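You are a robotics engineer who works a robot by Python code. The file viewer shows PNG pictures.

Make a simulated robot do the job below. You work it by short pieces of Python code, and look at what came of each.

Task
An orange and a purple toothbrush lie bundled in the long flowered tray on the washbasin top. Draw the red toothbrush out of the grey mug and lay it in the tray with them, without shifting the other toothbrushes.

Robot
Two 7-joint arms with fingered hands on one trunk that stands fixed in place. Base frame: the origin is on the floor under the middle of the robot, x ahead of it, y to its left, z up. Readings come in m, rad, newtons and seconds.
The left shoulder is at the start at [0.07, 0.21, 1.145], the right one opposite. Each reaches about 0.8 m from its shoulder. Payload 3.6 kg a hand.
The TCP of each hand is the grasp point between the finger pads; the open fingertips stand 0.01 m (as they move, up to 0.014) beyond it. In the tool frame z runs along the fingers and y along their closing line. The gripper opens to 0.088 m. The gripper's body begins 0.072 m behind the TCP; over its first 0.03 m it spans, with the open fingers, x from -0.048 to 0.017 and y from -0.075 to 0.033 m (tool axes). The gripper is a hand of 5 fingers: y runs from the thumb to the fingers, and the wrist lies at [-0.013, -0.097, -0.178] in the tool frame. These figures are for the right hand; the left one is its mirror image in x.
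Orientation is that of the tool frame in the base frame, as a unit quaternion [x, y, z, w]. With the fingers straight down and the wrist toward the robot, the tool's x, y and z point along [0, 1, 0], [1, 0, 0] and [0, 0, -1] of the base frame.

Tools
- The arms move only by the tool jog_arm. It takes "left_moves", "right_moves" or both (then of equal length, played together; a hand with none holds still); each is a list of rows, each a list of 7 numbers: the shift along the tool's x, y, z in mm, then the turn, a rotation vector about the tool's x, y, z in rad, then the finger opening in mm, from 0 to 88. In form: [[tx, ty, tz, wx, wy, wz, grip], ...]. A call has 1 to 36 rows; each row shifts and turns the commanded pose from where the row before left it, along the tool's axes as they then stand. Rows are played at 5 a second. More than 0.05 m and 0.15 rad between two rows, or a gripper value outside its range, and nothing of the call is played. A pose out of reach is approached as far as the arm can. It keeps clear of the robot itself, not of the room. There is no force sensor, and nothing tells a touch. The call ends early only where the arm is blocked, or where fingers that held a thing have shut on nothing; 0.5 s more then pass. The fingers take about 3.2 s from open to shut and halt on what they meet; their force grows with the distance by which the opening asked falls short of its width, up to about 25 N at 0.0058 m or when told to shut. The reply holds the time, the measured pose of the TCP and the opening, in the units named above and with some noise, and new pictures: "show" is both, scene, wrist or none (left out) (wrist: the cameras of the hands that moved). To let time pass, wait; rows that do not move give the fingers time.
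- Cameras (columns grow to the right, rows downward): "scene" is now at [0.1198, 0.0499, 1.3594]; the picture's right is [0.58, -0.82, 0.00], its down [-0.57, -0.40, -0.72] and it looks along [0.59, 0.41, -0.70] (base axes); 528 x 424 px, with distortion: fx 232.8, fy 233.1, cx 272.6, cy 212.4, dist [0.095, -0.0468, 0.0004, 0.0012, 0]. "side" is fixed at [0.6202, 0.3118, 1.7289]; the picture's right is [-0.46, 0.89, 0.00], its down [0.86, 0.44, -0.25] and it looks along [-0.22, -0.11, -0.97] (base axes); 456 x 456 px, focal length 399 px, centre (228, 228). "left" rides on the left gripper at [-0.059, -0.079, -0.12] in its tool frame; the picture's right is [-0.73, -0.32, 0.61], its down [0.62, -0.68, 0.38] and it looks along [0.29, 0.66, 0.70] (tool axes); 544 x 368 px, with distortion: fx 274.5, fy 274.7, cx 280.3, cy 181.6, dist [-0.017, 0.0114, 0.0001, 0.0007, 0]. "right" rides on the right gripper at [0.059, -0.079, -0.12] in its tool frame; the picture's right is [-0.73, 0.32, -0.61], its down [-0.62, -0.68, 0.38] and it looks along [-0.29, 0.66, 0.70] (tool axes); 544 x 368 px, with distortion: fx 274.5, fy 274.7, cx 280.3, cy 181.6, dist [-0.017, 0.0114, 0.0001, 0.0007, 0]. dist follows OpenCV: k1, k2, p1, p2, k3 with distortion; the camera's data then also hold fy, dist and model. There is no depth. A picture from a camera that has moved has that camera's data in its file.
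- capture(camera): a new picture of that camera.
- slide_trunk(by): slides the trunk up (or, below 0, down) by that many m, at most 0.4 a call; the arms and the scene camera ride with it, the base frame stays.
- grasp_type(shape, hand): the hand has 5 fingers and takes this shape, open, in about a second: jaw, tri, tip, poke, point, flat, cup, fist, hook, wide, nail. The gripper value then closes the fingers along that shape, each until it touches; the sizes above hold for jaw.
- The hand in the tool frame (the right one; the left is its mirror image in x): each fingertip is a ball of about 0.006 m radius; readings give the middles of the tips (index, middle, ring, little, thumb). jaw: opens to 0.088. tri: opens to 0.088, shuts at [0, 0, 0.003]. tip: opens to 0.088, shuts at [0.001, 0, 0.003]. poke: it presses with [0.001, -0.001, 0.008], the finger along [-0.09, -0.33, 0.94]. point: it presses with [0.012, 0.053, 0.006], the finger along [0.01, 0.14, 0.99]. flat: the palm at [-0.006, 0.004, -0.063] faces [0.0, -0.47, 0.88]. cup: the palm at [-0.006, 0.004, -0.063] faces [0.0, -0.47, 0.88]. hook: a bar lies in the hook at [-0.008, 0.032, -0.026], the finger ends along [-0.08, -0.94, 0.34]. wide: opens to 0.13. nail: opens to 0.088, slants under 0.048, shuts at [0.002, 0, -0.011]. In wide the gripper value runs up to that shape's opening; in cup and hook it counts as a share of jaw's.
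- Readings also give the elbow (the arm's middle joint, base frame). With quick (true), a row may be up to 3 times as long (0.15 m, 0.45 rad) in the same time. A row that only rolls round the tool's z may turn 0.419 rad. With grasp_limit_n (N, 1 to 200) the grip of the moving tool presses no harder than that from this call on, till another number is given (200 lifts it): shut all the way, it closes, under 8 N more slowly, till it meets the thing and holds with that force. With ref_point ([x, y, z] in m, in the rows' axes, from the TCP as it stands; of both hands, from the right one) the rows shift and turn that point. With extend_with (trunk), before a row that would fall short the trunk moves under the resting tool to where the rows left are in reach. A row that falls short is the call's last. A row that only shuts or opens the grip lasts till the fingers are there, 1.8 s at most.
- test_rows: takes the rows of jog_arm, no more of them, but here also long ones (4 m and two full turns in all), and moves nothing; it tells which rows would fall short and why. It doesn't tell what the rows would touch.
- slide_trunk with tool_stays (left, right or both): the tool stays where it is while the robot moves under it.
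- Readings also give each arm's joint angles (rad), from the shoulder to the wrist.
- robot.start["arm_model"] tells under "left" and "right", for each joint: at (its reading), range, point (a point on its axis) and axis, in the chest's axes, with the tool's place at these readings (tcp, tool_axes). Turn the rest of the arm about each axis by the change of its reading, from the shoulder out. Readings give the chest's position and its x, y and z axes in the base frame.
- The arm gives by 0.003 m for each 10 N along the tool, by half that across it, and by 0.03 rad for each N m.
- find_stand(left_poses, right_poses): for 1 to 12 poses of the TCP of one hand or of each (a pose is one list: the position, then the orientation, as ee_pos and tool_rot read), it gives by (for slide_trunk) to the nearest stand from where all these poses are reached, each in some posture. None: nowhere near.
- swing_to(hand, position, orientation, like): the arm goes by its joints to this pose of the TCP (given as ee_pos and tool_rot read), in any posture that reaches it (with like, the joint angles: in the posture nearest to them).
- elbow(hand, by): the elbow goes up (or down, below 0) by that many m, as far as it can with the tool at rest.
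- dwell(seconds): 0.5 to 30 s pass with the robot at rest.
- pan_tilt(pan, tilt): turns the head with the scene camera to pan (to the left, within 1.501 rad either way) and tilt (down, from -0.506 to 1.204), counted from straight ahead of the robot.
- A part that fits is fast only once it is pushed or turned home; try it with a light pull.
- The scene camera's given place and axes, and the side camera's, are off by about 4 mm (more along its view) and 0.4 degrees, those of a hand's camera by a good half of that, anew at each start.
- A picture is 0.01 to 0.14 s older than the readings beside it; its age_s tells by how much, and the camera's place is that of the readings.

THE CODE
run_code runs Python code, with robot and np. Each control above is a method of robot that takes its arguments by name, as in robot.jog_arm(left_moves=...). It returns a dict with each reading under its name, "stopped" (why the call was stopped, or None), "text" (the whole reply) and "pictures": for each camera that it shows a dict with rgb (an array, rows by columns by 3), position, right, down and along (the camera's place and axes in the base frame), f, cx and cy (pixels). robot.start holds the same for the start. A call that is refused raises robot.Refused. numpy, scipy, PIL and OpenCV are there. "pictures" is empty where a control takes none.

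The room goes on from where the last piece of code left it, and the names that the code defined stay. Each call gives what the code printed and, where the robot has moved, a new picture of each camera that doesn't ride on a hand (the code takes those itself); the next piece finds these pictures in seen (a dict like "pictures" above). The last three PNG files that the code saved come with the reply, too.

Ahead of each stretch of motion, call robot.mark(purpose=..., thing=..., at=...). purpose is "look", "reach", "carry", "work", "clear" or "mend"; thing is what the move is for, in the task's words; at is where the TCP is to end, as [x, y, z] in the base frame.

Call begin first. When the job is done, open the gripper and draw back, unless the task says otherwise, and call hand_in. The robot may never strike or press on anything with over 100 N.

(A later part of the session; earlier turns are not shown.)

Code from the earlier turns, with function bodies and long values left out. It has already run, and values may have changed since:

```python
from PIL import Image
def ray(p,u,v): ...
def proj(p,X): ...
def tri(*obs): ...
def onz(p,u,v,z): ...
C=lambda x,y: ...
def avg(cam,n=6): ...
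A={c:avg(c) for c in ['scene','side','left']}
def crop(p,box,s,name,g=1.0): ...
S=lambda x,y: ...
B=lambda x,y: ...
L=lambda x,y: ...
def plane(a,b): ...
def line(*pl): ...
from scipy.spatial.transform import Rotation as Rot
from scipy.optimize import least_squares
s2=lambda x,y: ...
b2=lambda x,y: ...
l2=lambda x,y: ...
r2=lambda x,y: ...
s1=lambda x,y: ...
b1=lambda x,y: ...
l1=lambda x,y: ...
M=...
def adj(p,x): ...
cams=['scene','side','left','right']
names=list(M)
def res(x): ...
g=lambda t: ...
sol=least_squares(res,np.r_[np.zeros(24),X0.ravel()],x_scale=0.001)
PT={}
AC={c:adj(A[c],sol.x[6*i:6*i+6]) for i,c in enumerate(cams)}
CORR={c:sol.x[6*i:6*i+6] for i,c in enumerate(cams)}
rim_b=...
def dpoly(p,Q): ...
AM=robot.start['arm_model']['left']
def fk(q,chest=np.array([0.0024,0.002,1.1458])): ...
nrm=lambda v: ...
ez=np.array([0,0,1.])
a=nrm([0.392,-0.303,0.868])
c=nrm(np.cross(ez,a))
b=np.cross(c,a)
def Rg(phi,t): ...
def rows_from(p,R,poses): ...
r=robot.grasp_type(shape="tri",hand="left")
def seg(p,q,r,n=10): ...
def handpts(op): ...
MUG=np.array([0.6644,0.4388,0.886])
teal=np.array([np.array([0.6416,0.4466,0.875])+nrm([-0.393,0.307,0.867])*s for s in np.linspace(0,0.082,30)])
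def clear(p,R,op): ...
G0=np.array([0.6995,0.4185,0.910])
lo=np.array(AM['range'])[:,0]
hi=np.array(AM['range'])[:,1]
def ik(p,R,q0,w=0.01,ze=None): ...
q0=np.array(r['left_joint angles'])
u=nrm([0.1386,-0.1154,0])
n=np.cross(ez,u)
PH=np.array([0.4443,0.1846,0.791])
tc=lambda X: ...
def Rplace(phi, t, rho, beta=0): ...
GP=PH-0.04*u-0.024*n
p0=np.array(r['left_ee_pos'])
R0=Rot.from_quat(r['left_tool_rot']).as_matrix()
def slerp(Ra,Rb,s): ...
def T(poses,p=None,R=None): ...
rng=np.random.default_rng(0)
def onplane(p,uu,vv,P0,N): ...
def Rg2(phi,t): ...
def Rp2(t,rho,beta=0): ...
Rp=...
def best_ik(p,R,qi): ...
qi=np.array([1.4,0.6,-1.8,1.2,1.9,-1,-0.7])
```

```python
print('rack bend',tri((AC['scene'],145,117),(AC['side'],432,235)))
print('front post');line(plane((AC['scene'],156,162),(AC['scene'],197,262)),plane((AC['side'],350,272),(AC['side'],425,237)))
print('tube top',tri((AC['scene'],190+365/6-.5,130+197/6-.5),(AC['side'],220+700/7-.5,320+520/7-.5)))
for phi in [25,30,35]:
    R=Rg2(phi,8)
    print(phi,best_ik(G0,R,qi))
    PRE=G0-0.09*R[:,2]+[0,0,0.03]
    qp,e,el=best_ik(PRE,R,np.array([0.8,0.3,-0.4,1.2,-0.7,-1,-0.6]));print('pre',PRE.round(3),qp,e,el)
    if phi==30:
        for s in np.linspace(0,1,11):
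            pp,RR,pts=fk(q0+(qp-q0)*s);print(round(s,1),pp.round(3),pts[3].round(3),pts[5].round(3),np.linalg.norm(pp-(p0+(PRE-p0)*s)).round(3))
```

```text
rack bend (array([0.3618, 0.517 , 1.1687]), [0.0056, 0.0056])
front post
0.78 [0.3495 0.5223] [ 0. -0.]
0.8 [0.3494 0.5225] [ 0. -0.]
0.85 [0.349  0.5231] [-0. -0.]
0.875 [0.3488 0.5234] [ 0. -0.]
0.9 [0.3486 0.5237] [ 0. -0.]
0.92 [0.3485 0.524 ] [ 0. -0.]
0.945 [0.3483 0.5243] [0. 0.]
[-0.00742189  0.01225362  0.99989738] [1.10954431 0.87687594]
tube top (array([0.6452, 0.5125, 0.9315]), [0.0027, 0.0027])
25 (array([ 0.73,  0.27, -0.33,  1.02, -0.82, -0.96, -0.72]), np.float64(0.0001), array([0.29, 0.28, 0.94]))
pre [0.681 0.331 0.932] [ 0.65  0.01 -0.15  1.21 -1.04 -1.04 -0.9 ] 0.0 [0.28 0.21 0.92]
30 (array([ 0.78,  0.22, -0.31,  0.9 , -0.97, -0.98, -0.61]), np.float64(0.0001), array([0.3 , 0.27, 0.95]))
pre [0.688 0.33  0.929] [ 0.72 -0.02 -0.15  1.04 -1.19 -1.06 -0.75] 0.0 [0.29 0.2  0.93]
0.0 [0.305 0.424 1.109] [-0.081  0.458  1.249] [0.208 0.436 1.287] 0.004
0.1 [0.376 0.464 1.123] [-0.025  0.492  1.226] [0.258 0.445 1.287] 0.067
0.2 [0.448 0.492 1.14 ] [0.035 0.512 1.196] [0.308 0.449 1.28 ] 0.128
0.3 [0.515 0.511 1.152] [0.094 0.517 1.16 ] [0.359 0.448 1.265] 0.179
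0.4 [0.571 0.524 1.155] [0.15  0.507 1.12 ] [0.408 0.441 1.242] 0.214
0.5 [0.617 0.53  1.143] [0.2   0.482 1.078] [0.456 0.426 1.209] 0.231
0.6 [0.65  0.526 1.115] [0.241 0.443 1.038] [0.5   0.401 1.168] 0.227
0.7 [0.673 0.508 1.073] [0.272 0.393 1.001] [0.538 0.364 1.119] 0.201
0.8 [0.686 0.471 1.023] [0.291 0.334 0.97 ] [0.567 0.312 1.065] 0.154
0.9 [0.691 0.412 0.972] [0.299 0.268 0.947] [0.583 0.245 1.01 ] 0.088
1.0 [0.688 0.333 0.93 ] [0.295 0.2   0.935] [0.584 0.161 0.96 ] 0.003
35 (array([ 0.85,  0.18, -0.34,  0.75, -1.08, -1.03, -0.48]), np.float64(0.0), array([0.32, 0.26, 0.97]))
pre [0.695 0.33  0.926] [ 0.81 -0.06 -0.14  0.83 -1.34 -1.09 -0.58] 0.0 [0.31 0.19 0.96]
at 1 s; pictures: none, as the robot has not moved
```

```python
from math import comb
def bez(Pc,s):
    k=len(Pc)-1;return sum(comb(k,i)*s**i*(1-s)**(k-i)*np.array(Pc[i],float) for i in range(k+1))
def ease(N,ramp=3):
    v=np.minimum(np.minimum(np.arange(1,N+1),np.arange(N,0,-1)),ramp+0.0);return np.cumsum(v)/v.sum()
def path(Pc,Ra,Rb,g0,g1,N,pw=1.0,ramp=3):
    return [(bez(Pc,s),slerp(Ra,Rb,s**pw if pw>=1 else 1-(1-s)**(1/pw)),g0+(g1-g0)*s) for s in np.clip(ease(N,ramp),0,1)]
phi,t=30,8
R=Rg2(phi,t);print(np.degrees(Rot.from_matrix(R0.T@R).magnitude()),R.round(3),G0+R@[-0.059,-0.079,-0.12])
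PRE=G0-0.05*R[:,2]-0.005*R[:,1]+[0,0,0.01]
print(PRE)
for c1 in [(0.45,0.36,1.03),(0.40,0.33,0.95),(0.34,0.33,0.92),(0.45,0.30,0.92),(0.5,0.36,0.90),(0.36,0.25,0.98)]:
  for pw in [0.7,1,1.5]:
    ps=path([p0,c1,PRE],R0,R,86,40,30,pw)+[(G0,R,30)]
    print(c1,pw,T(ps)[:200])
```

```text
101.42258852977949 [[ 0.414  0.901  0.13 ]
 [-0.168 -0.064  0.984]
 [ 0.895 -0.429  0.125]] [0.58832917 0.31544731 0.87618891]
[0.68851254 0.36963684 0.91591747]
(0.45, 0.36, 1.03) 0.7 left hand would fall short: row 19, 20, 21, 22, 23, 24, 25, 26, 27, 28, 29, 30, 31 (row 19: joint 2, 6 at its end (1 is at the shoulder); short by 0.005 m and 0.017 rad; another posture of the arm rea
(0.45, 0.36, 1.03) 1 left hand would fall short: row 24, 25, 26, 27, 28, 29, 30, 31 (row 24: joint 1, 2, 6 at its end (1 is at the shoulder); short by 0.016 m and 0.07 rad; another posture of the arm reaches the last pose
(0.45, 0.36, 1.03) 1.5 left hand would fall short: row 24, 25, 26, 27, 28, 29, 30, 31 (row 24: joint 1, 2 at its end (1 is at the shoulder); short by 0.007 m and 0.035 rad; another posture of the arm reaches the last pose; 
(0.4, 0.33, 0.95) 0.7 left hand would fall short: row 17, 18, 19, 20, 21, 22, 23, 24, 25, 26, 27, 28, 29, 30, 31 (row 17: joint 2, 6 at its end (1 is at the shoulder); short by 0.004 m and 0.017 rad; another posture of the
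(0.4, 0.33, 0.95) 1 left hand would fall short: row 22, 23, 24, 25, 26, 27, 28, 29, 30, 31 (row 22: joint 2, 6 at its end (1 is at the shoulder); short by 0.015 m and 0.052 rad; another posture of the arm reaches the las
(0.4, 0.33, 0.95) 1.5 left hand would fall short: row 24, 25, 26, 27, 28, 29, 30, 31 (row 24: joint 1, 2 at its end (1 is at the shoulder); short by 0.016 m and 0.07 rad; another posture of the arm reaches the last pose; w
(0.34, 0.33, 0.92) 0.7 left hand would fall short: row 6, 7, 8, 9, 10, 11, 12, 13, 14, 15, 17, 18, 19, 20, 21, 22, 23, 24, 25, 26, 27, 28, 29, 30, 31 (row 6: joint 4 at its end (1 is at the shoulder); short by 0.014 m and 0
(0.34, 0.33, 0.92) 1 left hand would fall short: row 7, 8, 9, 10, 11, 12, 13, 21, 22, 23, 24, 25, 26, 27, 28, 29, 30, 31 (row 7: joint 4 at its end (1 is at the shoulder); short by 0.014 m and 0.07 rad; another posture of
(0.34, 0.33, 0.92) 1.5 left hand would fall short: row 24, 25, 26, 27, 28, 29, 30, 31 (row 24: joint 1, 2, 6 at its end (1 is at the shoulder); short by 0.015 m and 0.052 rad; another posture of the arm reaches the last pos
(0.45, 0.3, 0.92) 0.7 left hand would fall short: row 17, 18, 19, 20, 21, 22, 23, 24, 25, 26, 27, 28, 29, 30, 31 (row 17: joint 2, 6 at its end (1 is at the shoulder); short by 0.013 m and 0.052 rad; another posture of the
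(0.45, 0.3, 0.92) 1 left hand would fall short: row 21, 22, 23, 24, 25, 26, 27, 28, 29, 30, 31 (row 21: joint 1, 2, 6 at its end (1 is at the shoulder); short by 0.007 m and 0.035 rad; another posture of the arm reaches 
(0.45, 0.3, 0.92) 1.5 left hand would fall short: row 23, 24, 25, 26, 27, 28, 29, 30, 31 (row 23: joint 1, 2 at its end (1 is at the shoulder); short by 0.015 m and 0.087 rad; another posture of the arm reaches the last po
(0.5, 0.36, 0.9) 0.7 left hand would fall short: row 19, 20, 21, 22, 23, 24, 25, 26, 27, 28, 29, 30, 31 (row 19: joint 2, 6 at its end (1 is at the shoulder); short by 0.007 m and 0.035 rad; another posture of the arm rea
(0.5, 0.36, 0.9) 1 left hand would fall short: row 21, 22, 23, 24, 25, 26, 27, 28, 29, 30, 31 (row 21: joint 1, 2 at its end (1 is at the shoulder); short by 0.005 m and 0.017 rad; another posture of the arm reaches the
(0.5, 0.36, 0.9) 1.5 every row is in reach
(0.36, 0.25, 0.98) 0.7 left hand would fall short: row 5, 6, 7, 8, 9, 10, 11, 12, 13, 14, 15, 16, 17, 18, 19, 20, 21, 22, 23, 24, 25, 26, 27, 28, 29, 30, 31 (row 5: joint 4 at its end (1 is at the shoulder); short by 0.003 
(0.36, 0.25, 0.98) 1 left hand would fall short: row 6, 7, 8, 9, 10, 11, 12, 19, 20, 21, 22, 23, 24, 25, 26, 27, 28, 29, 30, 31 (row 6: joint 4 at its end (1 is at the shoulder); short by 0.006 m and 0.017 rad; another po
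(0.36, 0.25, 0.98) 1.5 left hand would fall short: row 23, 24, 25, 26, 27, 28, 29, 30, 31 (row 23: joint 2, 6 at its end (1 is at the shoulder); short by 0.017 m and 0.07 rad; another posture of the arm reaches the last pos
at 1 s; pictures: scene, side
```

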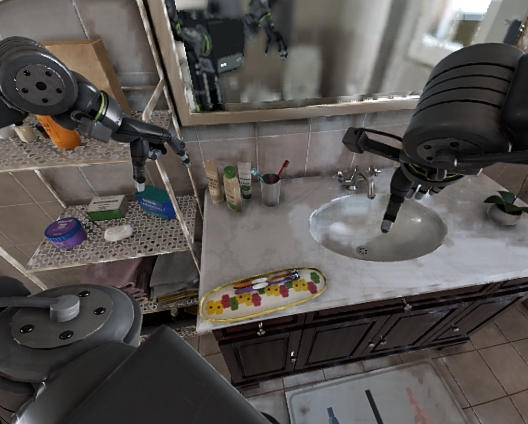

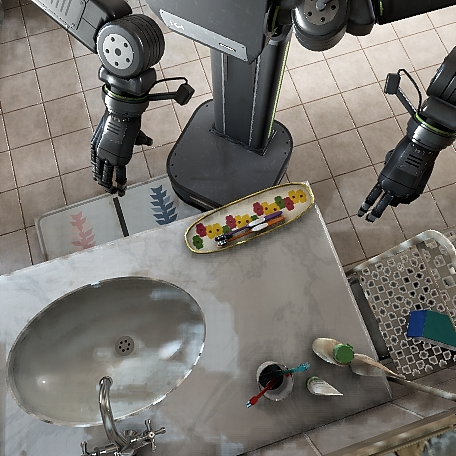

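```python
def jac(q):
    pp,RR,pts=fk(q);J=np.zeros((6,7))
    for i in range(7):
        d=q.copy();d[i]+=1e-5;p2,R2,_=fk(d);J[:3,i]=(p2-pp)/1e-5;J[3:,i]=Rot.from_matrix(R2@RR.T).as_rotvec()/1e-5
    return pp,RR,J
def simq(q,poses):
    q=np.array(q,float);out=[]
    for p,Rr,_ in poses:
        for it in range(6):
            pp,RR,J=jac(q);e=np.r_[p-pp,Rot.from_matrix(Rr@RR.T).as_rotvec()]
            q=np.clip(q+J.T@np.linalg.solve(J@J.T+1e-4*np.eye(6),e*(0.5 if it<3 else 1)),lo,hi)
        out.append(q.copy())
    return out
POST=np.array([0.35,0.523])
def postd(q):
    pp,RR,pts=fk(q);W=np.array([pts[3]+(pts[5]-pts[3])*s for s in np.linspace(0,1,10)])
    H,rr=handpts(0.08);W2=pp+H@RR.T
    return round(np.linalg.norm(W[:,:2]-POST,axis=1).min(),3),round((np.linalg.norm(W2[:,:2]-POST,axis=1)-rr).min(),3)
for c1,c2 in [((0.36,0.40,0.95),(0.52,0.34,0.92)),((0.38,0.39,0.95),(0.55,0.33,0.92)),((0.38,0.40,0.92),(0.6,0.30,0.92)),((0.34,0.41,0.92),(0.55,0.32,0.92)),((0.42,0.39,0.93),(0.6,0.31,0.92)),((0.40,0.41,0.97),(0.6,0.31,0.92))]:
  for pw in [1,1.5,2]:
    ps=path([p0,c1,c2,PRE],R0,R,86,40,22,pw)
    Q=simq(q0,ps)
    print(c1,c2,pw,T(ps+[(G0,R,30)])[:60],Q[-1].round(2),np.min([postd(q) for q in Q],0))
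```

```text
(0.36, 0.4, 0.95) (0.52, 0.34, 0.92) 1 left hand would fall short: row 16, 17, 18, 19, 20, 21, 22,  [ 1.53  0.35 -2.32  1.02  0.45 -1.33  0.2 ] [0.112 0.055]
(0.36, 0.4, 0.95) (0.52, 0.34, 0.92) 1.5 every row is in reach [ 1.45  0.41 -2.12  1.02  0.3  -1.37  0.11] [0.114 0.053]
(0.36, 0.4, 0.95) (0.52, 0.34, 0.92) 2 every row is in reach [ 1.39  0.44 -1.98  1.02  0.2  -1.38  0.04] [0.116 0.053]
(0.38, 0.39, 0.95) (0.55, 0.33, 0.92) 1 left hand would fall short: row 16, 17, 18, 19, 20, 21, 22,  [ 1.55  0.34 -2.38  1.02  0.49 -1.32  0.23] [0.112 0.055]
(0.38, 0.39, 0.95) (0.55, 0.33, 0.92) 1.5 left hand would fall short: row 17, 18, 19, 20, 21, 22, 23 ( [ 1.46  0.4  -2.16  1.02  0.33 -1.36  0.13] [0.114 0.053]
(0.38, 0.39, 0.95) (0.55, 0.33, 0.92) 2 every row is in reach [ 1.4   0.44 -2.    1.02  0.21 -1.38  0.05] [0.116 0.053]
(0.38, 0.4, 0.92) (0.6, 0.3, 0.92) 1 left hand would fall short: row 15, 16, 17, 18, 19, 20, 21,  [ 1.54  0.35 -2.35  1.02  0.47 -1.33  0.21] [0.113 0.055]
(0.38, 0.4, 0.92) (0.6, 0.3, 0.92) 1.5 every row is in reach [ 1.46  0.41 -2.14  1.02  0.31 -1.36  0.12] [0.115 0.053]
(0.38, 0.4, 0.92) (0.6, 0.3, 0.92) 2 every row is in reach [ 1.39  0.44 -1.98  1.02  0.2  -1.38  0.05] [0.117 0.053]
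(0.34, 0.41, 0.92) (0.55, 0.32, 0.92) 1 left hand would fall short: row 16, 17, 18, 19, 20, 21, 22,  [ 1.53  0.36 -2.32  1.02  0.44 -1.33  0.2 ] [0.114 0.055]
(0.34, 0.41, 0.92) (0.55, 0.32, 0.92) 1.5 every row is in reach [ 1.45  0.41 -2.13  1.02  0.31 -1.37  0.12] [0.115 0.053]
(0.34, 0.41, 0.92) (0.55, 0.32, 0.92) 2 every row is in reach [ 1.39  0.44 -1.99  1.02  0.21 -1.38  0.05] [0.116 0.053]
(0.42, 0.39, 0.93) (0.6, 0.31, 0.92) 1 left hand would fall short: row 15, 16, 17, 18, 19, 20, 21,  [ 1.53  0.35 -2.33  1.02  0.46 -1.33  0.21] [0.112 0.054]
(0.42, 0.39, 0.93) (0.6, 0.31, 0.92) 1.5 every row is in reach [ 1.45  0.41 -2.11  1.02  0.3  -1.37  0.11] [0.115 0.053]
(0.42, 0.39, 0.93) (0.6, 0.31, 0.92) 2 every row is in reach [ 1.38  0.44 -1.96  1.02  0.18 -1.39  0.03] [0.118 0.053]
(0.4, 0.41, 0.97) (0.6, 0.31, 0.92) 1 left hand would fall short: row 15, 16, 17, 18, 19, 20, 21,  [ 1.53  0.35 -2.34  1.02  0.46 -1.33  0.21] [0.113 0.054]
(0.4, 0.41, 0.97) (0.6, 0.31, 0.92) 1.5 every row is in reach [ 1.45  0.41 -2.13  1.02  0.31 -1.37  0.11] [0.114 0.052]
(0.4, 0.41, 0.97) (0.6, 0.31, 0.92) 2 every row is in reach [ 1.39  0.44 -1.97  1.02  0.19 -1.38  0.04] [0.116 0.052]
at 1 s; pictures: scene, side
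```

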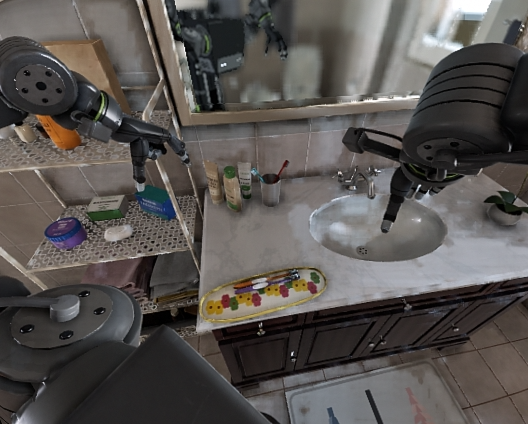

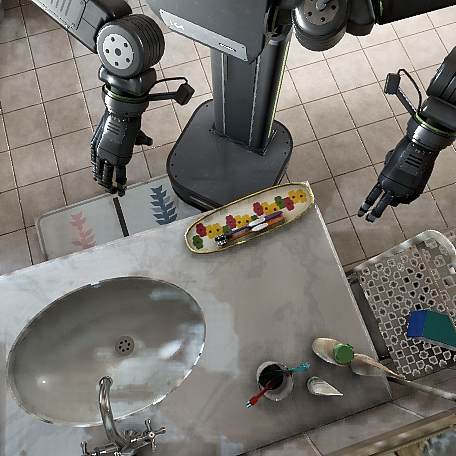

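```python
red=np.array([G0+a*s for s in np.linspace(-0.03,0.04,20)]+[G0+a*s+b*0.01 for s in np.linspace(0.015,0.04,8)])
def dred(p,Rr,op):
    H,rr=handpts(op);W=p+H@Rr.T;return round((np.linalg.norm(W[:,None]-red[None],axis=2).min(1)-rr-0.004).min(),4)
def resample(fn,dp=0.035,da=0.12,ramp=3):
    ss=np.linspace(0,1,301);F=[fn(s) for s in ss]
    d=[0]+[max(np.linalg.norm(F[i+1][0]-F[i][0])/dp,Rot.from_matrix(F[i][1].T@F[i+1][1]).magnitude()/da)+1e-9 for i in range(300)]
    D=np.cumsum(d);N=int(np.ceil(D[-1]))+ramp-1
    return [fn(float(np.interp(e*D[-1],D,ss))) for e in ease(N,ramp)]
sm=lambda s:(lambda x:x*x*(3-2*x))(min(max(s,0),1))
phi,t=30,5
R=Rg2(phi,t);Rp=Rp2(t,0,2)
PRE=G0-0.05*R[:,2]-0.003*R[:,1]+[0,0,0.008]
fn=lambda s:(bez([p0,(0.38,0.40,0.93),(0.63,0.29,0.92),PRE],s),slerp(R0,R,sm(s**1.7)),86+(40-86)*s)
ps=resample(fn);print(len(ps))
Q=simq(q0,ps)
for (p,Rr,g_),q in zip(ps,Q): print(p.round(3),clear(p,Rr,g_/1000)[::2],dred(p,Rr,g_/1000),postd(q),q.round(2))
print(dred(G0,R,0.03))
UP=G0+0.13*nrm(a+0.5*ez)
print(T(ps+[(G0,R,30),(UP,R,30),(GP+[0,0,0.08],Rp,30),(GP,Rp,30)]))
```

```text
22
[0.31  0.425 1.095] (np.float64(0.3312), np.float64(0.2801)) 0.3749 (np.float64(0.161), np.float64(0.053)) [ 1.08  2.26 -0.83  2.3   1.91 -0.98  0.2 ]
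[0.321 0.421 1.075] (np.float64(0.3113), np.float64(0.2625)) 0.3575 (np.float64(0.154), np.float64(0.054)) [ 1.04  2.23 -0.86  2.32  1.83 -0.92  0.26]
[0.34  0.413 1.048] (np.float64(0.281), np.float64(0.236)) 0.3295 (np.float64(0.144), np.float64(0.061)) [ 0.96  2.16 -0.88  2.34  1.69 -0.85  0.37]
[0.363 0.404 1.023] (np.float64(0.2504), np.float64(0.2097)) 0.3001 (np.float64(0.136), np.float64(0.071)) [ 0.88  2.05 -0.87  2.33  1.53 -0.83  0.5 ]
[0.389 0.395 1.002] (np.float64(0.2199), np.float64(0.1845)) 0.27 (np.float64(0.134), np.float64(0.081)) [ 0.81  1.92 -0.82  2.31  1.37 -0.89  0.61]
[0.417 0.385 0.984] (np.float64(0.1901), np.float64(0.1611)) 0.24 (np.float64(0.137), np.float64(0.096)) [ 0.75  1.75 -0.76  2.27  1.22 -1.01  0.67]
[0.446 0.375 0.968] (np.float64(0.1614), np.float64(0.1407)) 0.2105 (np.float64(0.135), np.float64(0.119)) [ 0.73  1.54 -0.72  2.21  1.07 -1.19  0.65]
[0.477 0.366 0.955] (np.float64(0.1348), np.float64(0.1248)) 0.1823 (np.float64(0.132), np.float64(0.15)) [ 0.78  1.33 -0.73  2.13  0.91 -1.37  0.57]
[0.502 0.358 0.946] (np.float64(0.1146), np.float64(0.1157)) 0.16 (np.float64(0.129), np.float64(0.182)) [ 0.87  1.19 -0.83  2.06  0.78 -1.41  0.5 ]
[0.524 0.353 0.939] (np.float64(0.0995), np.float64(0.1096)) 0.1423 (np.float64(0.126), np.float64(0.211)) [ 0.99  1.1  -0.97  1.99  0.68 -1.41  0.45]
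[0.543 0.349 0.934] (np.float64(0.0879), np.float64(0.1054)) 0.1277 (np.float64(0.122), np.float64(0.238)) [ 1.1   1.03 -1.13  1.92  0.61 -1.41  0.42]
[0.56  0.346 0.93 ] (np.float64(0.0789), np.float64(0.1025)) 0.1154 (np.float64(0.119), np.float64(0.258)) [ 1.2   0.96 -1.28  1.84  0.56 -1.41  0.39]
[0.576 0.344 0.927] (np.float64(0.072), np.float64(0.1008)) 0.1047 (np.float64(0.116), np.float64(0.271)) [ 1.29  0.9  -1.42  1.77  0.51 -1.41  0.37]
[0.591 0.342 0.924] (np.float64(0.0667), np.float64(0.0998)) 0.0954 (np.float64(0.119), np.float64(0.282)) [ 1.36  0.83 -1.56  1.69  0.48 -1.41  0.35]
[0.605 0.341 0.922] (np.float64(0.0626), np.float64(0.0994)) 0.0871 (np.float64(0.128), np.float64(0.291)) [ 1.43  0.76 -1.7   1.61  0.46 -1.41  0.34]
[0.618 0.341 0.92 ] (np.float64(0.0596), np.float64(0.0993)) 0.0796 (np.float64(0.142), np.float64(0.298)) [ 1.47  0.69 -1.82  1.53  0.44 -1.41  0.32]
[0.631 0.342 0.918] (np.float64(0.0562), np.float64(0.0982)) 0.0719 (np.float64(0.158), np.float64(0.305)) [ 1.51  0.62 -1.93  1.45  0.42 -1.41  0.3 ]
[0.643 0.344 0.916] (np.float64(0.0525), np.float64(0.0961)) 0.0642 (np.float64(0.175), np.float64(0.311)) [ 1.52  0.55 -2.02  1.36  0.41 -1.41  0.27]
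[0.656 0.347 0.915] (np.float64(0.0488), np.float64(0.092)) 0.0563 (np.float64(0.191), np.float64(0.316)) [ 1.52  0.49 -2.1   1.27  0.38 -1.41  0.24]
[0.67  0.353 0.913] (np.float64(0.0446), np.float64(0.0872)) 0.047 (np.float64(0.207), np.float64(0.32)) [ 1.5   0.43 -2.17  1.16  0.35 -1.41  0.2 ]
[0.682 0.362 0.912] (np.float64(0.0401), np.float64(0.0816)) 0.0376 (np.float64(0.216), np.float64(0.322)) [ 1.47  0.4  -2.2   1.07  0.32 -1.4   0.16]
[0.689 0.37  0.911] (np.float64(0.0361), np.float64(0.0762)) 0.0297 (np.float64(0.22), np.float64(0.326)) [ 1.46  0.38 -2.21  1.    0.31 -1.35  0.15]
0.0054
every row is in reach
at 1 s; pictures: scene, side
```

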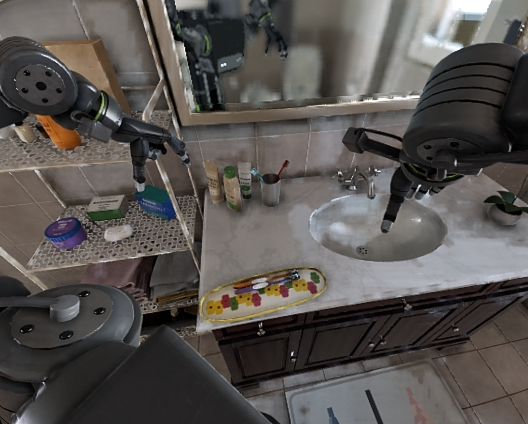

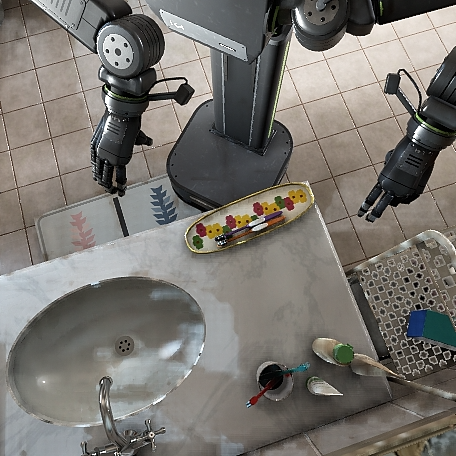

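```python
def pose(r): return np.array(r['left_ee_pos']),Rot.from_quat(r['left_tool_rot']).as_matrix()
def rep(r):
    print(r['stopped'],r['t'],r['left_ee_pos'],r['left_tool_rot'],r['left_opening'],r['left_joint angles'],r['left_elbow'],r['chest position']);print(r['left_fingertips'])
robot.mark(purpose="reach",thing="red toothbrush",at=[float(v) for v in G0])
r=robot.jog_arm(left_moves=rows_from(p0,R0,ps));rep(r)
cmd=ps[-1][:2]
pm,Rm=pose(r);print(pm-cmd[0],Rot.from_matrix(Rm@cmd[1].T).as_rotvec())
W1=avg('left');crop(W1,(0,0,544,368),2,'a.png',.8)
B1=avg('side');crop(B1,(160,280,340,430),6,'b.png',.7)
print(robot.capture(camera='left').keys())
```

```text
None 6.5 [0.6899, 0.3684, 0.9143] [-0.569, -0.298, -0.458, 0.615] 0.0382 [1.539, 0.339, -2.388, 1.033, 0.435, -1.34, 0.232] [0.367, 0.2922, 1.1142] [0.0036, 0.002, 1.1453]
[[-0.0067, 0.0266, 0.003], [0.0071, 0.0264, 0.0028], [0.0213, -0.0064, -0.0466], [0.0311, -0.0073, -0.0528], [0.0004, -0.0253, 0.0032]]
[ 0.00066098 -0.00161485  0.0035734 ] [ 0.00371071 -0.00320412 -0.00407593]
dict_keys(['stopped', 'text', 'taken', 'pictures'])
at 6 s; pictures: scene, side, a.png, b.png
```

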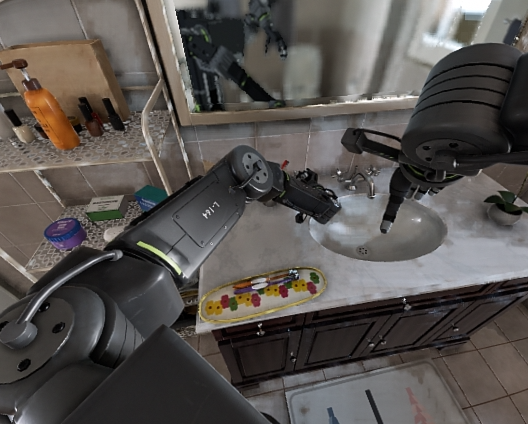

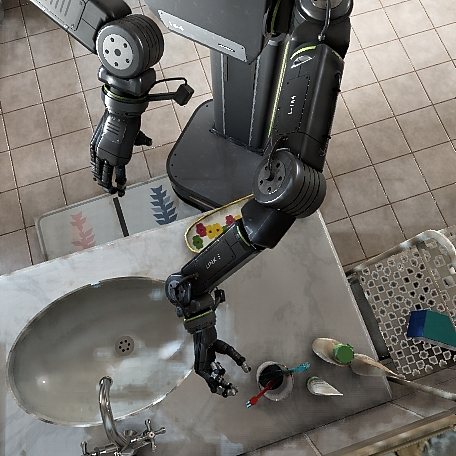

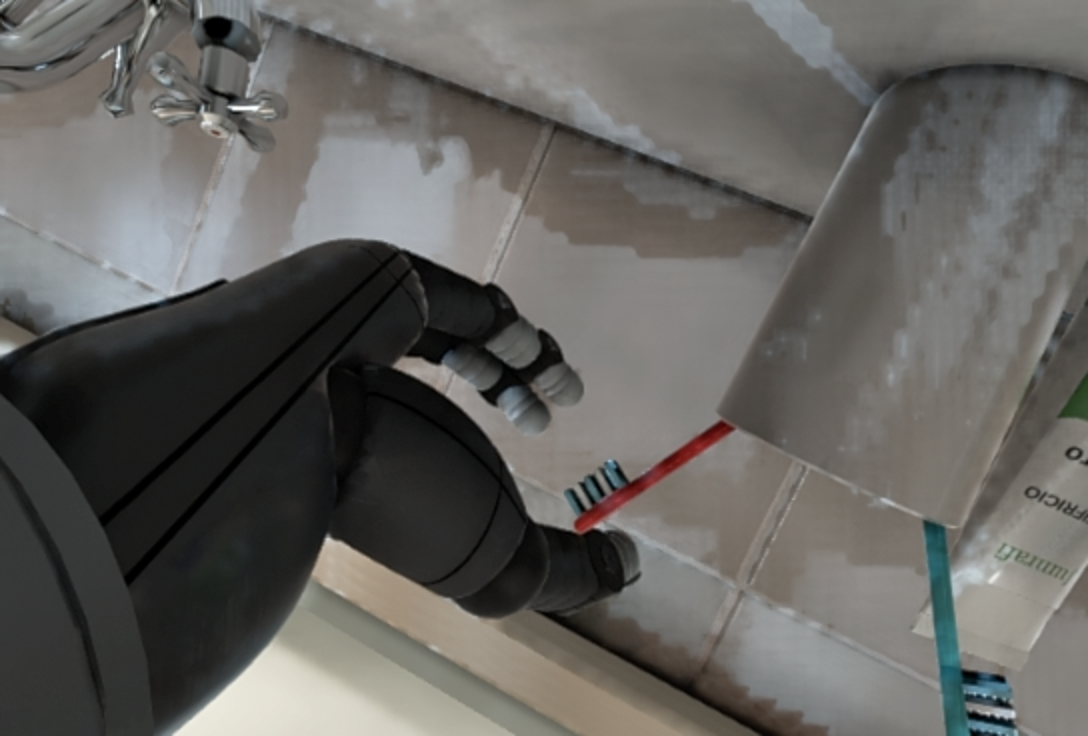

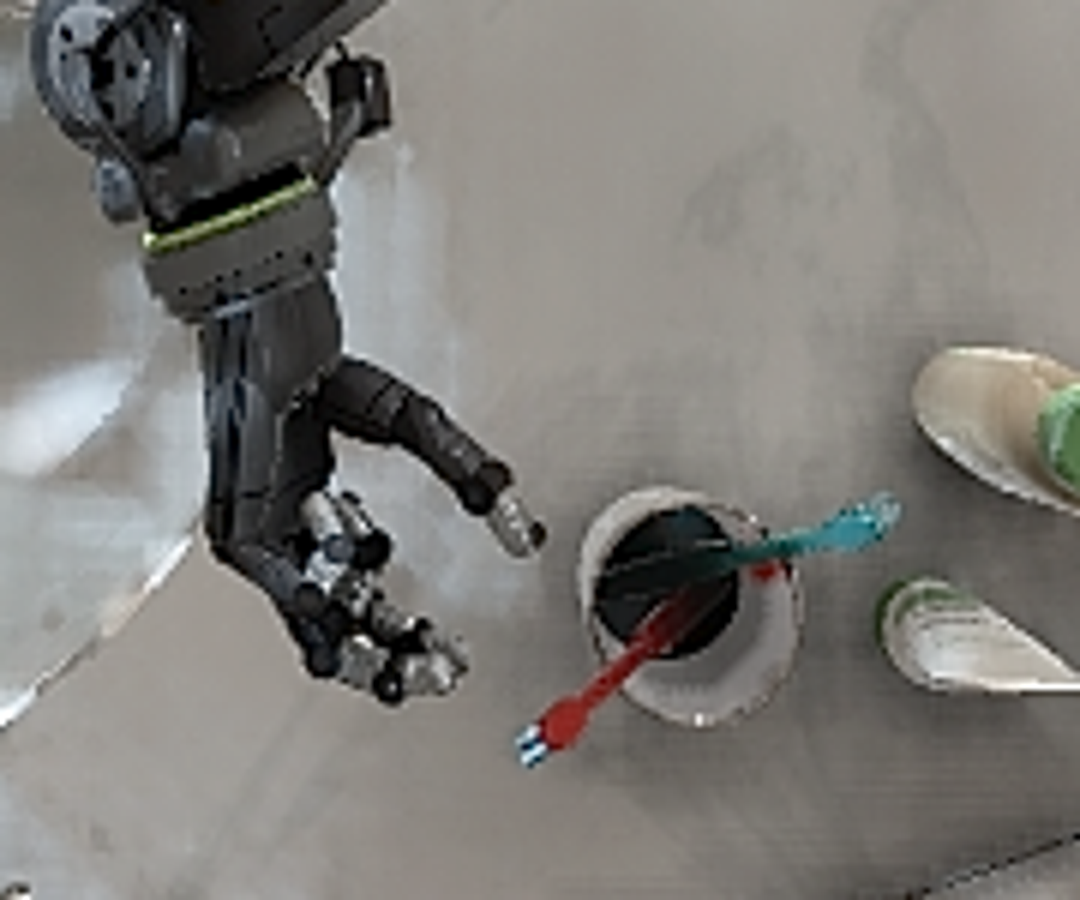

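```python
from PIL import ImageDraw
def over(p,box,s,name,pts,g=0.8):
    crop(p,box,s,name,g);im=Image.open(name);d=ImageDraw.Draw(im)
    for X,col in pts:
        for uv in proj(p,X):
            x=(uv[0]+.5-box[0])*s;y=(uv[1]+.5-box[1])*s;d.ellipse([x-3,y-3,x+3,y+3],fill=col)
    im.save(name)
B1c=adj(B1,CORR['side'])
ft=pm+np.array(r['left_fingertips'])@Rm.T
ax=np.array([G0+a*s for s in np.arange(-0.04,0.041,0.01)])
over(W1,(230,160,390,310),7,'a.png',[(ft,'lime'),(ax,'yellow'),(G0,'cyan')])
over(B1c,(205,345,300,415),11,'b.png',[(ft,'lime'),(ax,'yellow'),(G0,'cyan')],.7)
print(W1['position'],Rm.T@(W1['position']-pm))
```

```text
[0.5753 0.2698 0.8729] [-0.0608429  -0.07914828 -0.12084193]
at 6 s; pictures: a.png, b.png
```

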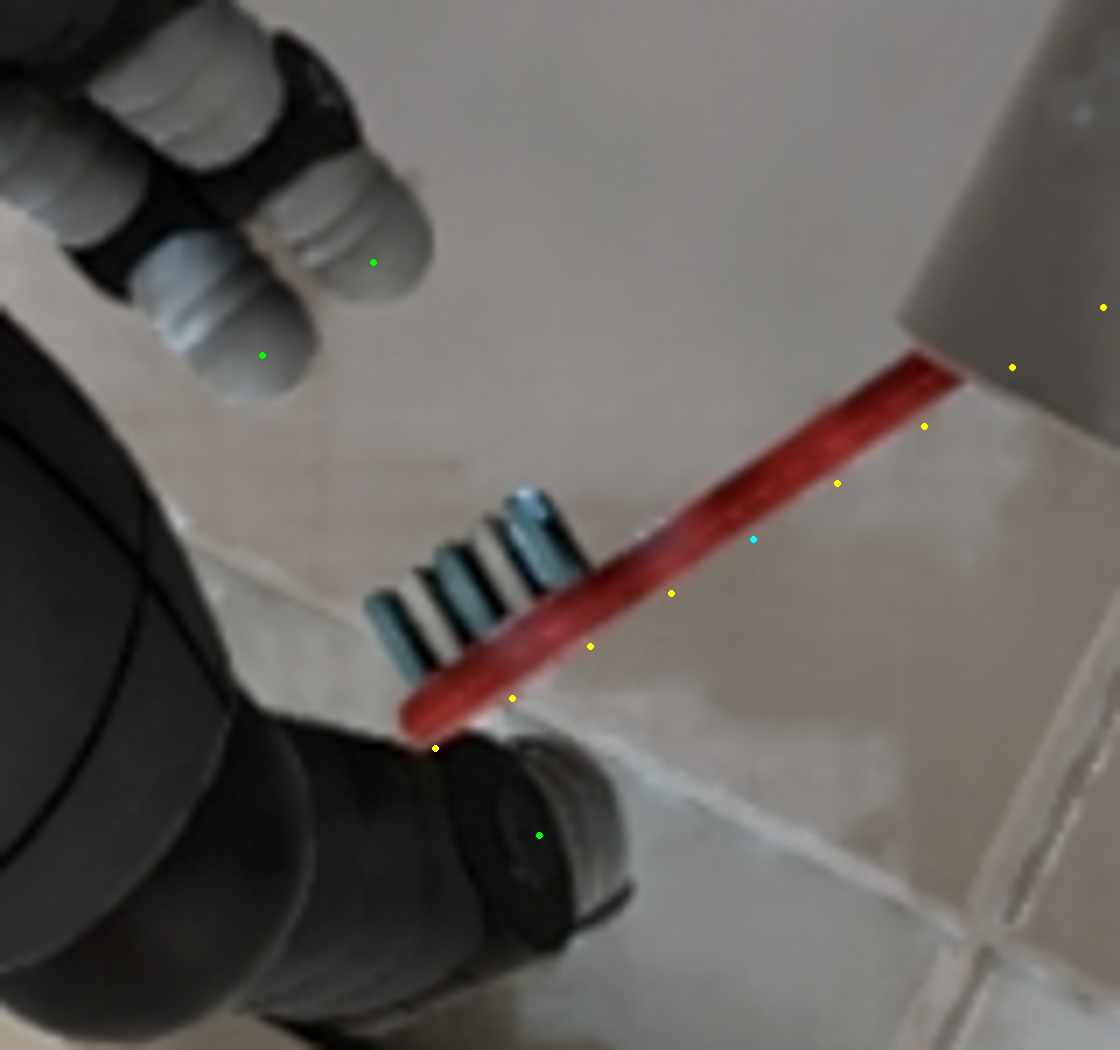

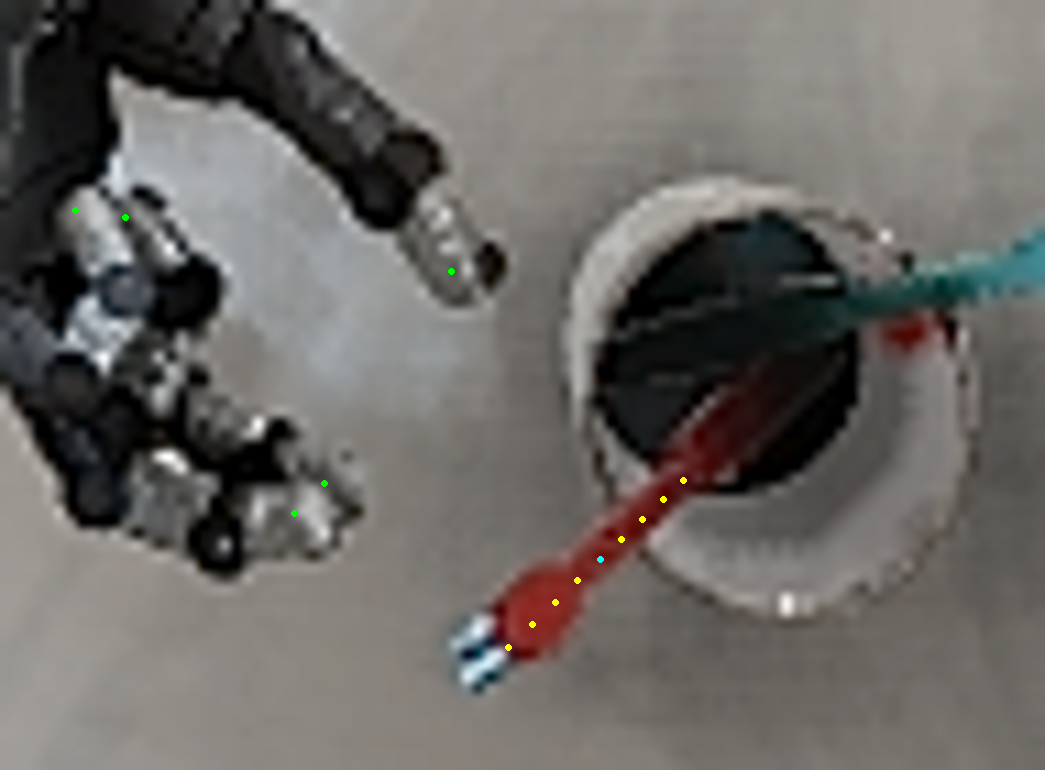

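```python
CAMOFF=np.array([-0.059,-0.0793,-0.120])
def camR(p):
    Rm_=np.stack([p['right'],p['down'],p['along']],1);U,_,V=np.linalg.svd(Rm_);return U@V
Rs=Rot.from_quat([0.707,0.707,-0.001,0]).as_matrix()
RC=Rot.from_matrix([Rs.T@camR(A['left']),Rm.T@camR(W1)]).mean().as_matrix()
def toolpose(p):
    Rt=camR(p)@RC.T;return p['position']-Rt@CAMOFF,Rt
pt1,Rt1=toolpose(W1);pt0,Rt0=toolpose(A['left']);print(pt0,pt1,pt1-cmd[0],Rot.from_matrix(Rt1@cmd[1].T).as_rotvec())
w1=lambda x,y:('w1',230+x/7-.5,160+y/7-.5)
b3=lambda x,y:('side',205+x/11-.5,345+y/11-.5)
b4=lambda x,y:('side',345+x/7-.5,110+y/7-.5)
s4=lambda x,y:('scene',90+x/7-.5,90+y/7-.5)
f1=pt1+np.array([[-0.007,0.0262,0.003],[0.007,0.0262,0.003],[0.0003,-0.0258,0.003]])@Rt1.T
f0=pt0+np.array([[-0.007,0.0493,0.002],[0.007,0.05,0.003],[0.0003,-0.0502,0.001]])@Rt0.T
KN=[(f1[0],w1(378,245),1),(f1[1],w1(259,346),1),(f1[0],b3(330,492),.6),(f1[1],b3(307,525),.6),(f1[2],b3(458,275),.6),
    (f0[0],b4(111,722),.7),(f0[1],b4(186,762),.7),(f0[2],s4(353,693),1),(f0[0],s4(686,522),1)]
LN=[w1(440,708),w1(620,585),w1(780,475),w1(935,368),b3(538,612),b3(590,561),b3(660,492),s1(612,232),s1(480,455),l1(280,245),l1(440,595)]
M['tip']=[s1(657,143),b1(195,635),l1(225,115),w1(404,731)]
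def hand_adj(p,x):
    Rc=camR(p);return adj(p,np.r_[Rc@x[:3],Rc@x[3:]])
def camset(x):
    Cs={c_:adj(A[c_],x[6*i:6*i+6]) for i,c_ in enumerate(cams)}
    Cs['left']=hand_adj(A['left'],x[12:18]);Cs['w1']=hand_adj(W1,x[12:18]);return Cs
def res2(x):
    Cs=camset(x);r_=[]
    for i in range(4):
        k=1 if i<2 else .6;r_+=list(x[6*i:6*i+3]/(0.003*k))+list(x[6*i+3:6*i+6]/(0.005*k))
    Gx=G0+x[24]*b+x[25]*c;ax_=nrm(a+x[26]*b+x[27]*c)
    for nme,Xn in zip(names,x[28:].reshape(-1,3)):
        for c_,uu,vv in M[nme]: r_+=list((proj(Cs[c_],Xn)[0]-[uu,vv])/(0.3 if nme[0]=='f' else .7))
    for Xn,(c_,uu,vv),sg in KN: r_+=list((proj(Cs[c_],Xn)[0]-[uu,vv])/sg)
    for c_,uu,vv in LN:
        q_=proj(Cs[c_],[Gx-0.03*ax_,Gx+0.03*ax_]);d=nrm(q_[1]-q_[0]);e=np.array([uu,vv])-q_[0];r_.append((d[0]*e[1]-d[1]*e[0])/0.5)
    return np.array(r_)
sol2=least_squares(res2,np.r_[np.zeros(28),sol.x[24:]],x_scale=0.001);x=sol2.x
print(x[:24].reshape(4,6).round(4),x[24:28].round(4),sol2.cost)
PT={nme:Xn for nme,Xn in zip(names,x[28:].reshape(-1,3))}
for k_ in ['fg','fy4','fy7','pend','oend','tip','hb','rim','ttip']:print(k_,PT[k_].round(4))
Cs=camset(x);HC=x[12:18].copy();CORR={c_:x[6*i:6*i+6] for i,c_ in enumerate(cams)}
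G1=G0+x[24]*b+x[25]*c;a1=nrm(a+x[26]*b+x[27]*c);print(G1,a1,(PT['tip']-G1)@a1)
o,rr=ray(Cs['w1'],*w1(935,368)[1:]);print('rim at',np.linalg.lstsq(np.stack([a1,-rr],1),o-G1,rcond=None)[0])
o,rr=ray(Cs['w1'],*w1(605,595)[1:]);print('bristles start',np.linalg.lstsq(np.stack([a1,-rr],1),o-G1,rcond=None)[0])
```

```text
[0.30489018 0.4259699  1.10633017] [0.68919667 0.36805358 0.91218451] [-4.23511729e-05 -1.96127125e-03  1.45791298e-03] [ 0.00325662 -0.00123943 -0.00362647]
[[-0.0018 -0.0014  0.0042 -0.0024 -0.003  -0.0033]
 [-0.0007 -0.0022  0.0002 -0.0015  0.0025 -0.0043]
 [ 0.001  -0.0004  0.0017 -0.0017  0.0045  0.0027]
 [-0.0019 -0.0009  0.0006 -0.0007  0.0008  0.0016]] [ 0.0031 -0.0022 -0.009  -0.0143] 29.80751603238349
fg [0.4659 0.1479 0.7868]
fy4 [0.3646 0.2315 0.787 ]
fy7 [0.2452 0.3227 0.7867]
pend [0.3043 0.2983 0.7908]
oend [0.3135 0.3105 0.7913]
tip [0.7146 0.4029 0.9424]
hb [0.7032 0.4119 0.9213]
rim [0.6634 0.4367 0.8852]
ttip [0.6096 0.4678 0.9451]
[0.70028122 0.41514539 0.90847617] [ 0.37724229 -0.30970124  0.87279631] 0.03875349894391332
rim at [-0.02541027  0.19044952]
bristles start [0.01356319 0.19608338]
at 6 s; pictures: none, as the robot has not moved
```

```python
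a=nrm(a1+nrm([0.392,-0.303,0.868])*0.3);c=nrm(np.cross(ez,a));b=np.cross(c,a)
R=Rg2(30,5)
GT=G1-0.003*a-0.002*R[:,2]-0.0007*R[:,1];print(GT,Rt1.T@(GT-pt1))
ps=[(pt1+(GT-pt1)*s,slerp(Rt1,R,s),40-12*s) for s in ease(5,2)]
print(T(ps,pt1,Rt1))
robot.mark(purpose="reach",thing="red toothbrush",at=[float(v) for v in GT])
r=robot.jog_arm(left_moves=rows_from(pt1,Rt1,ps));rep(r)
W2=avg('left');pt2,Rt2=toolpose(W2);print(pt2,Rt2.T@(G1-pt2),Rt2.T@a)
B2=adj(avg('side'),CORR['side'])
ft=pt2+np.array(r['left_fingertips'])@Rt2.T
ax=np.array([G1+a*s for s in np.arange(-0.04,0.041,0.01)])
over(hand_adj(W2,HC),(220,140,380,290),7,'a.png',[(ft,'lime'),(ax,'yellow'),(pt2+0.003*Rt2[:,2],'cyan')])
over(B2,(220,350,315,420),11,'b.png',[(ft,'lime'),(ax,'yellow'),(pt2+0.003*Rt2[:,2],'cyan')],.7)
```

```text
[0.69816381 0.41418922 0.90582165] [-0.01232076  0.00775045  0.04513893]
every row is in reach
None 8.7 [0.6993, 0.4143, 0.9073] [-0.573, -0.296, -0.46, 0.61] 0.0285 [1.457, 0.447, -2.229, 0.958, 0.272, -1.241, 0.166] [0.3514, 0.321, 1.0955] [0.0036, 0.0022, 1.145]
[[-0.0072, 0.0198, 0.0029], [0.0069, 0.0192, 0.003], [0.0214, -0.006, -0.0473], [0.0306, -0.0065, -0.0517], [-0.0001, -0.0206, 0.0017]]
[0.69730255 0.4147562  0.90684258] [0.00255807 0.00195714 0.00114823] [ 0.99589911 -0.00280676 -0.09042722]
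at 9 s; pictures: scene, side, a.png, b.png
```

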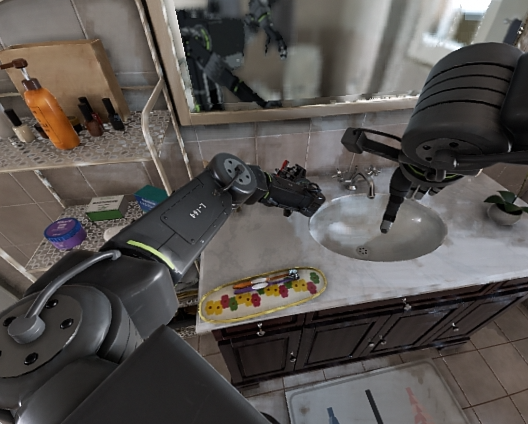

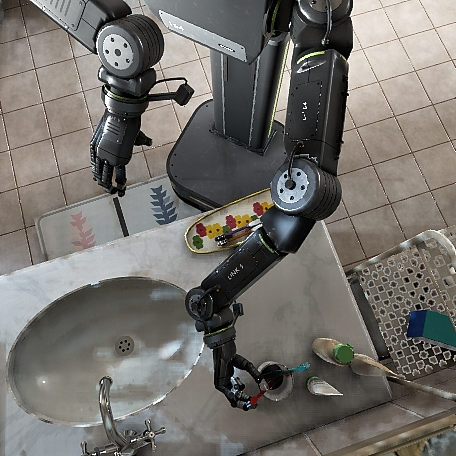

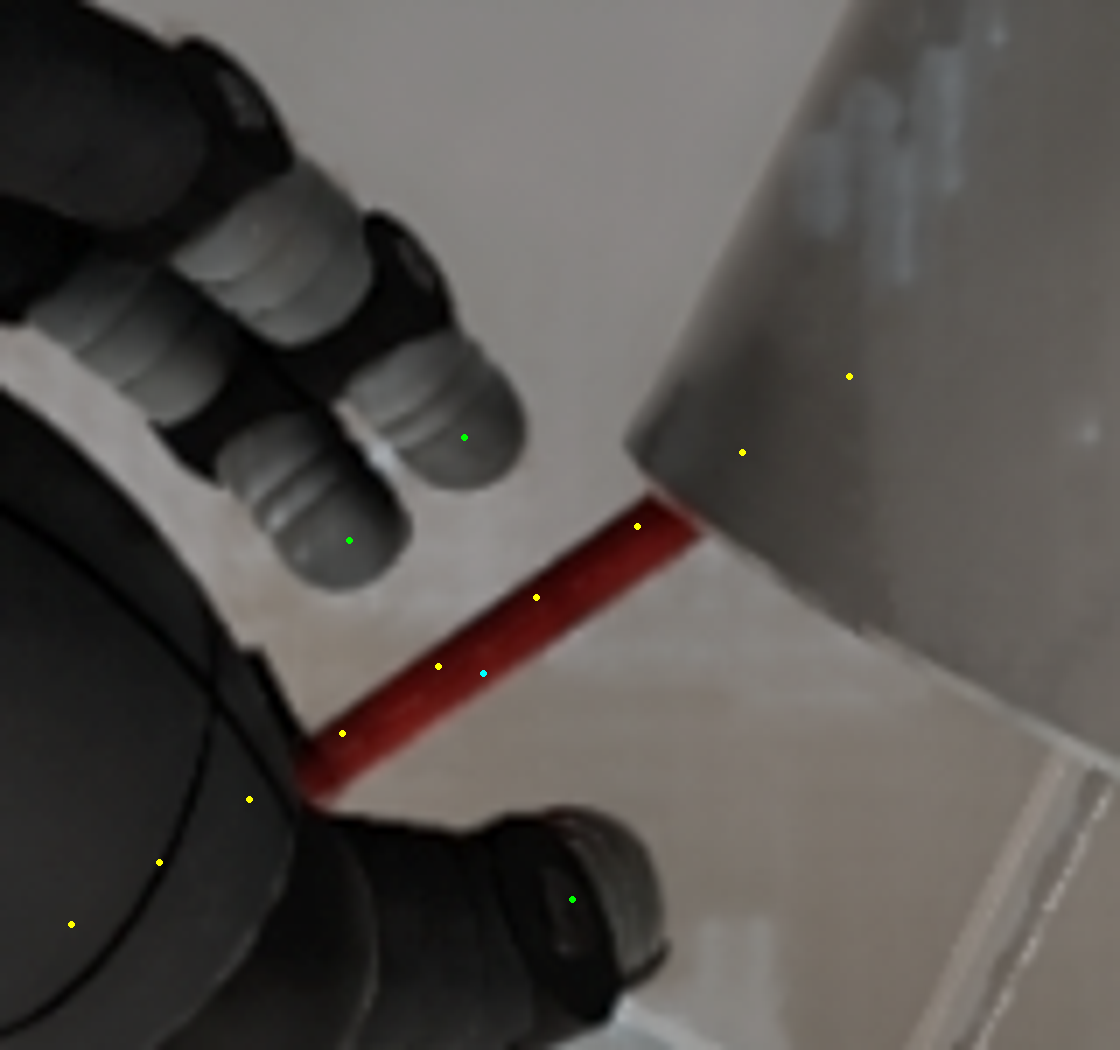

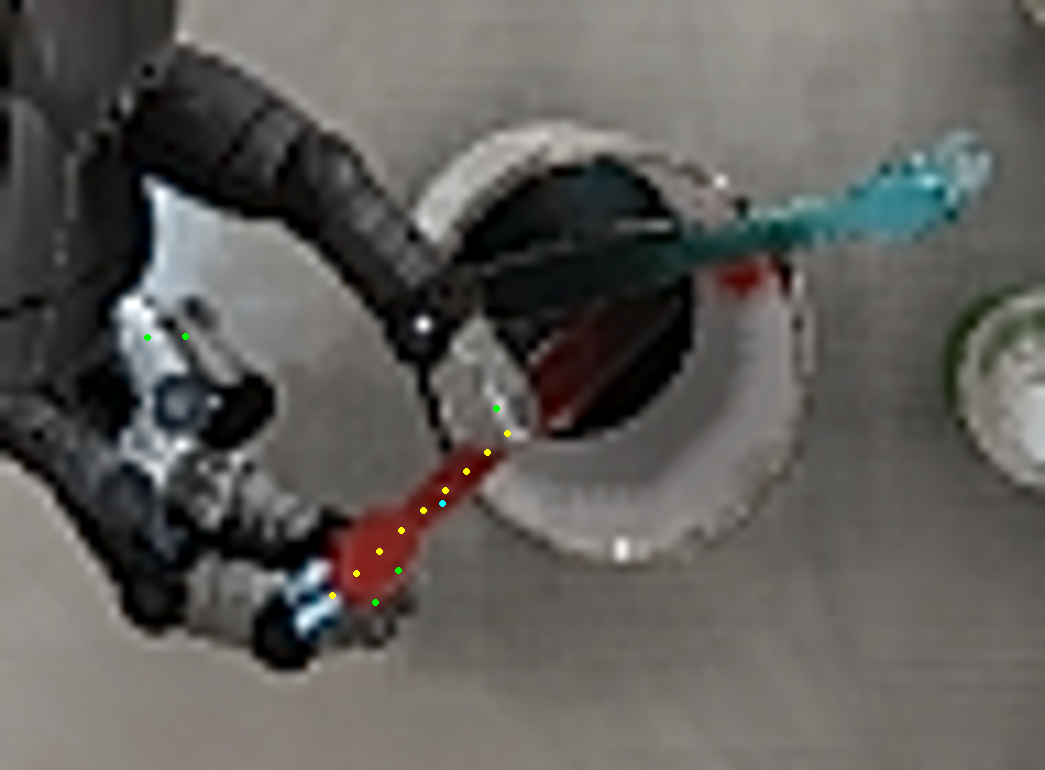

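```python
r=robot.jog_arm(left_moves=[[0,0,0,0,0,0,0]],grasp_limit_n=10);rep(r)
W3=avg('left');pt3,Rt3=toolpose(W3);print(pt3)
B3=adj(avg('side'),CORR['side'])
ft=pt3+np.array(r['left_fingertips'])@Rt3.T
over(hand_adj(W3,HC),(220,140,380,290),7,'a.png',[(ft,'lime'),(ax,'yellow'),(pt3+0.003*Rt3[:,2],'cyan')])
over(B3,(220,350,315,420),11,'b.png',[(ft,'lime'),(ax,'yellow'),(pt3+0.003*Rt3[:,2],'cyan')],.7)
```

```text
None 10.9 [0.6999, 0.4148, 0.9074] [-0.573, -0.297, -0.461, 0.609] 0.0 [1.457, 0.447, -2.229, 0.958, 0.272, -1.241, 0.166] [0.3514, 0.321, 1.0955] [0.0033, 0.0021, 1.145]
[[-0.0077, 0.0052, 0.0029], [0.0075, 0.0023, 0.0031], [0.0212, -0.0057, -0.0503], [0.03, -0.0067, -0.0567], [-0.0003, -0.0047, 0.0013]]
[0.69726337 0.41476121 0.90744627]
at 11 s; pictures: scene, side, a.png, b.png
```

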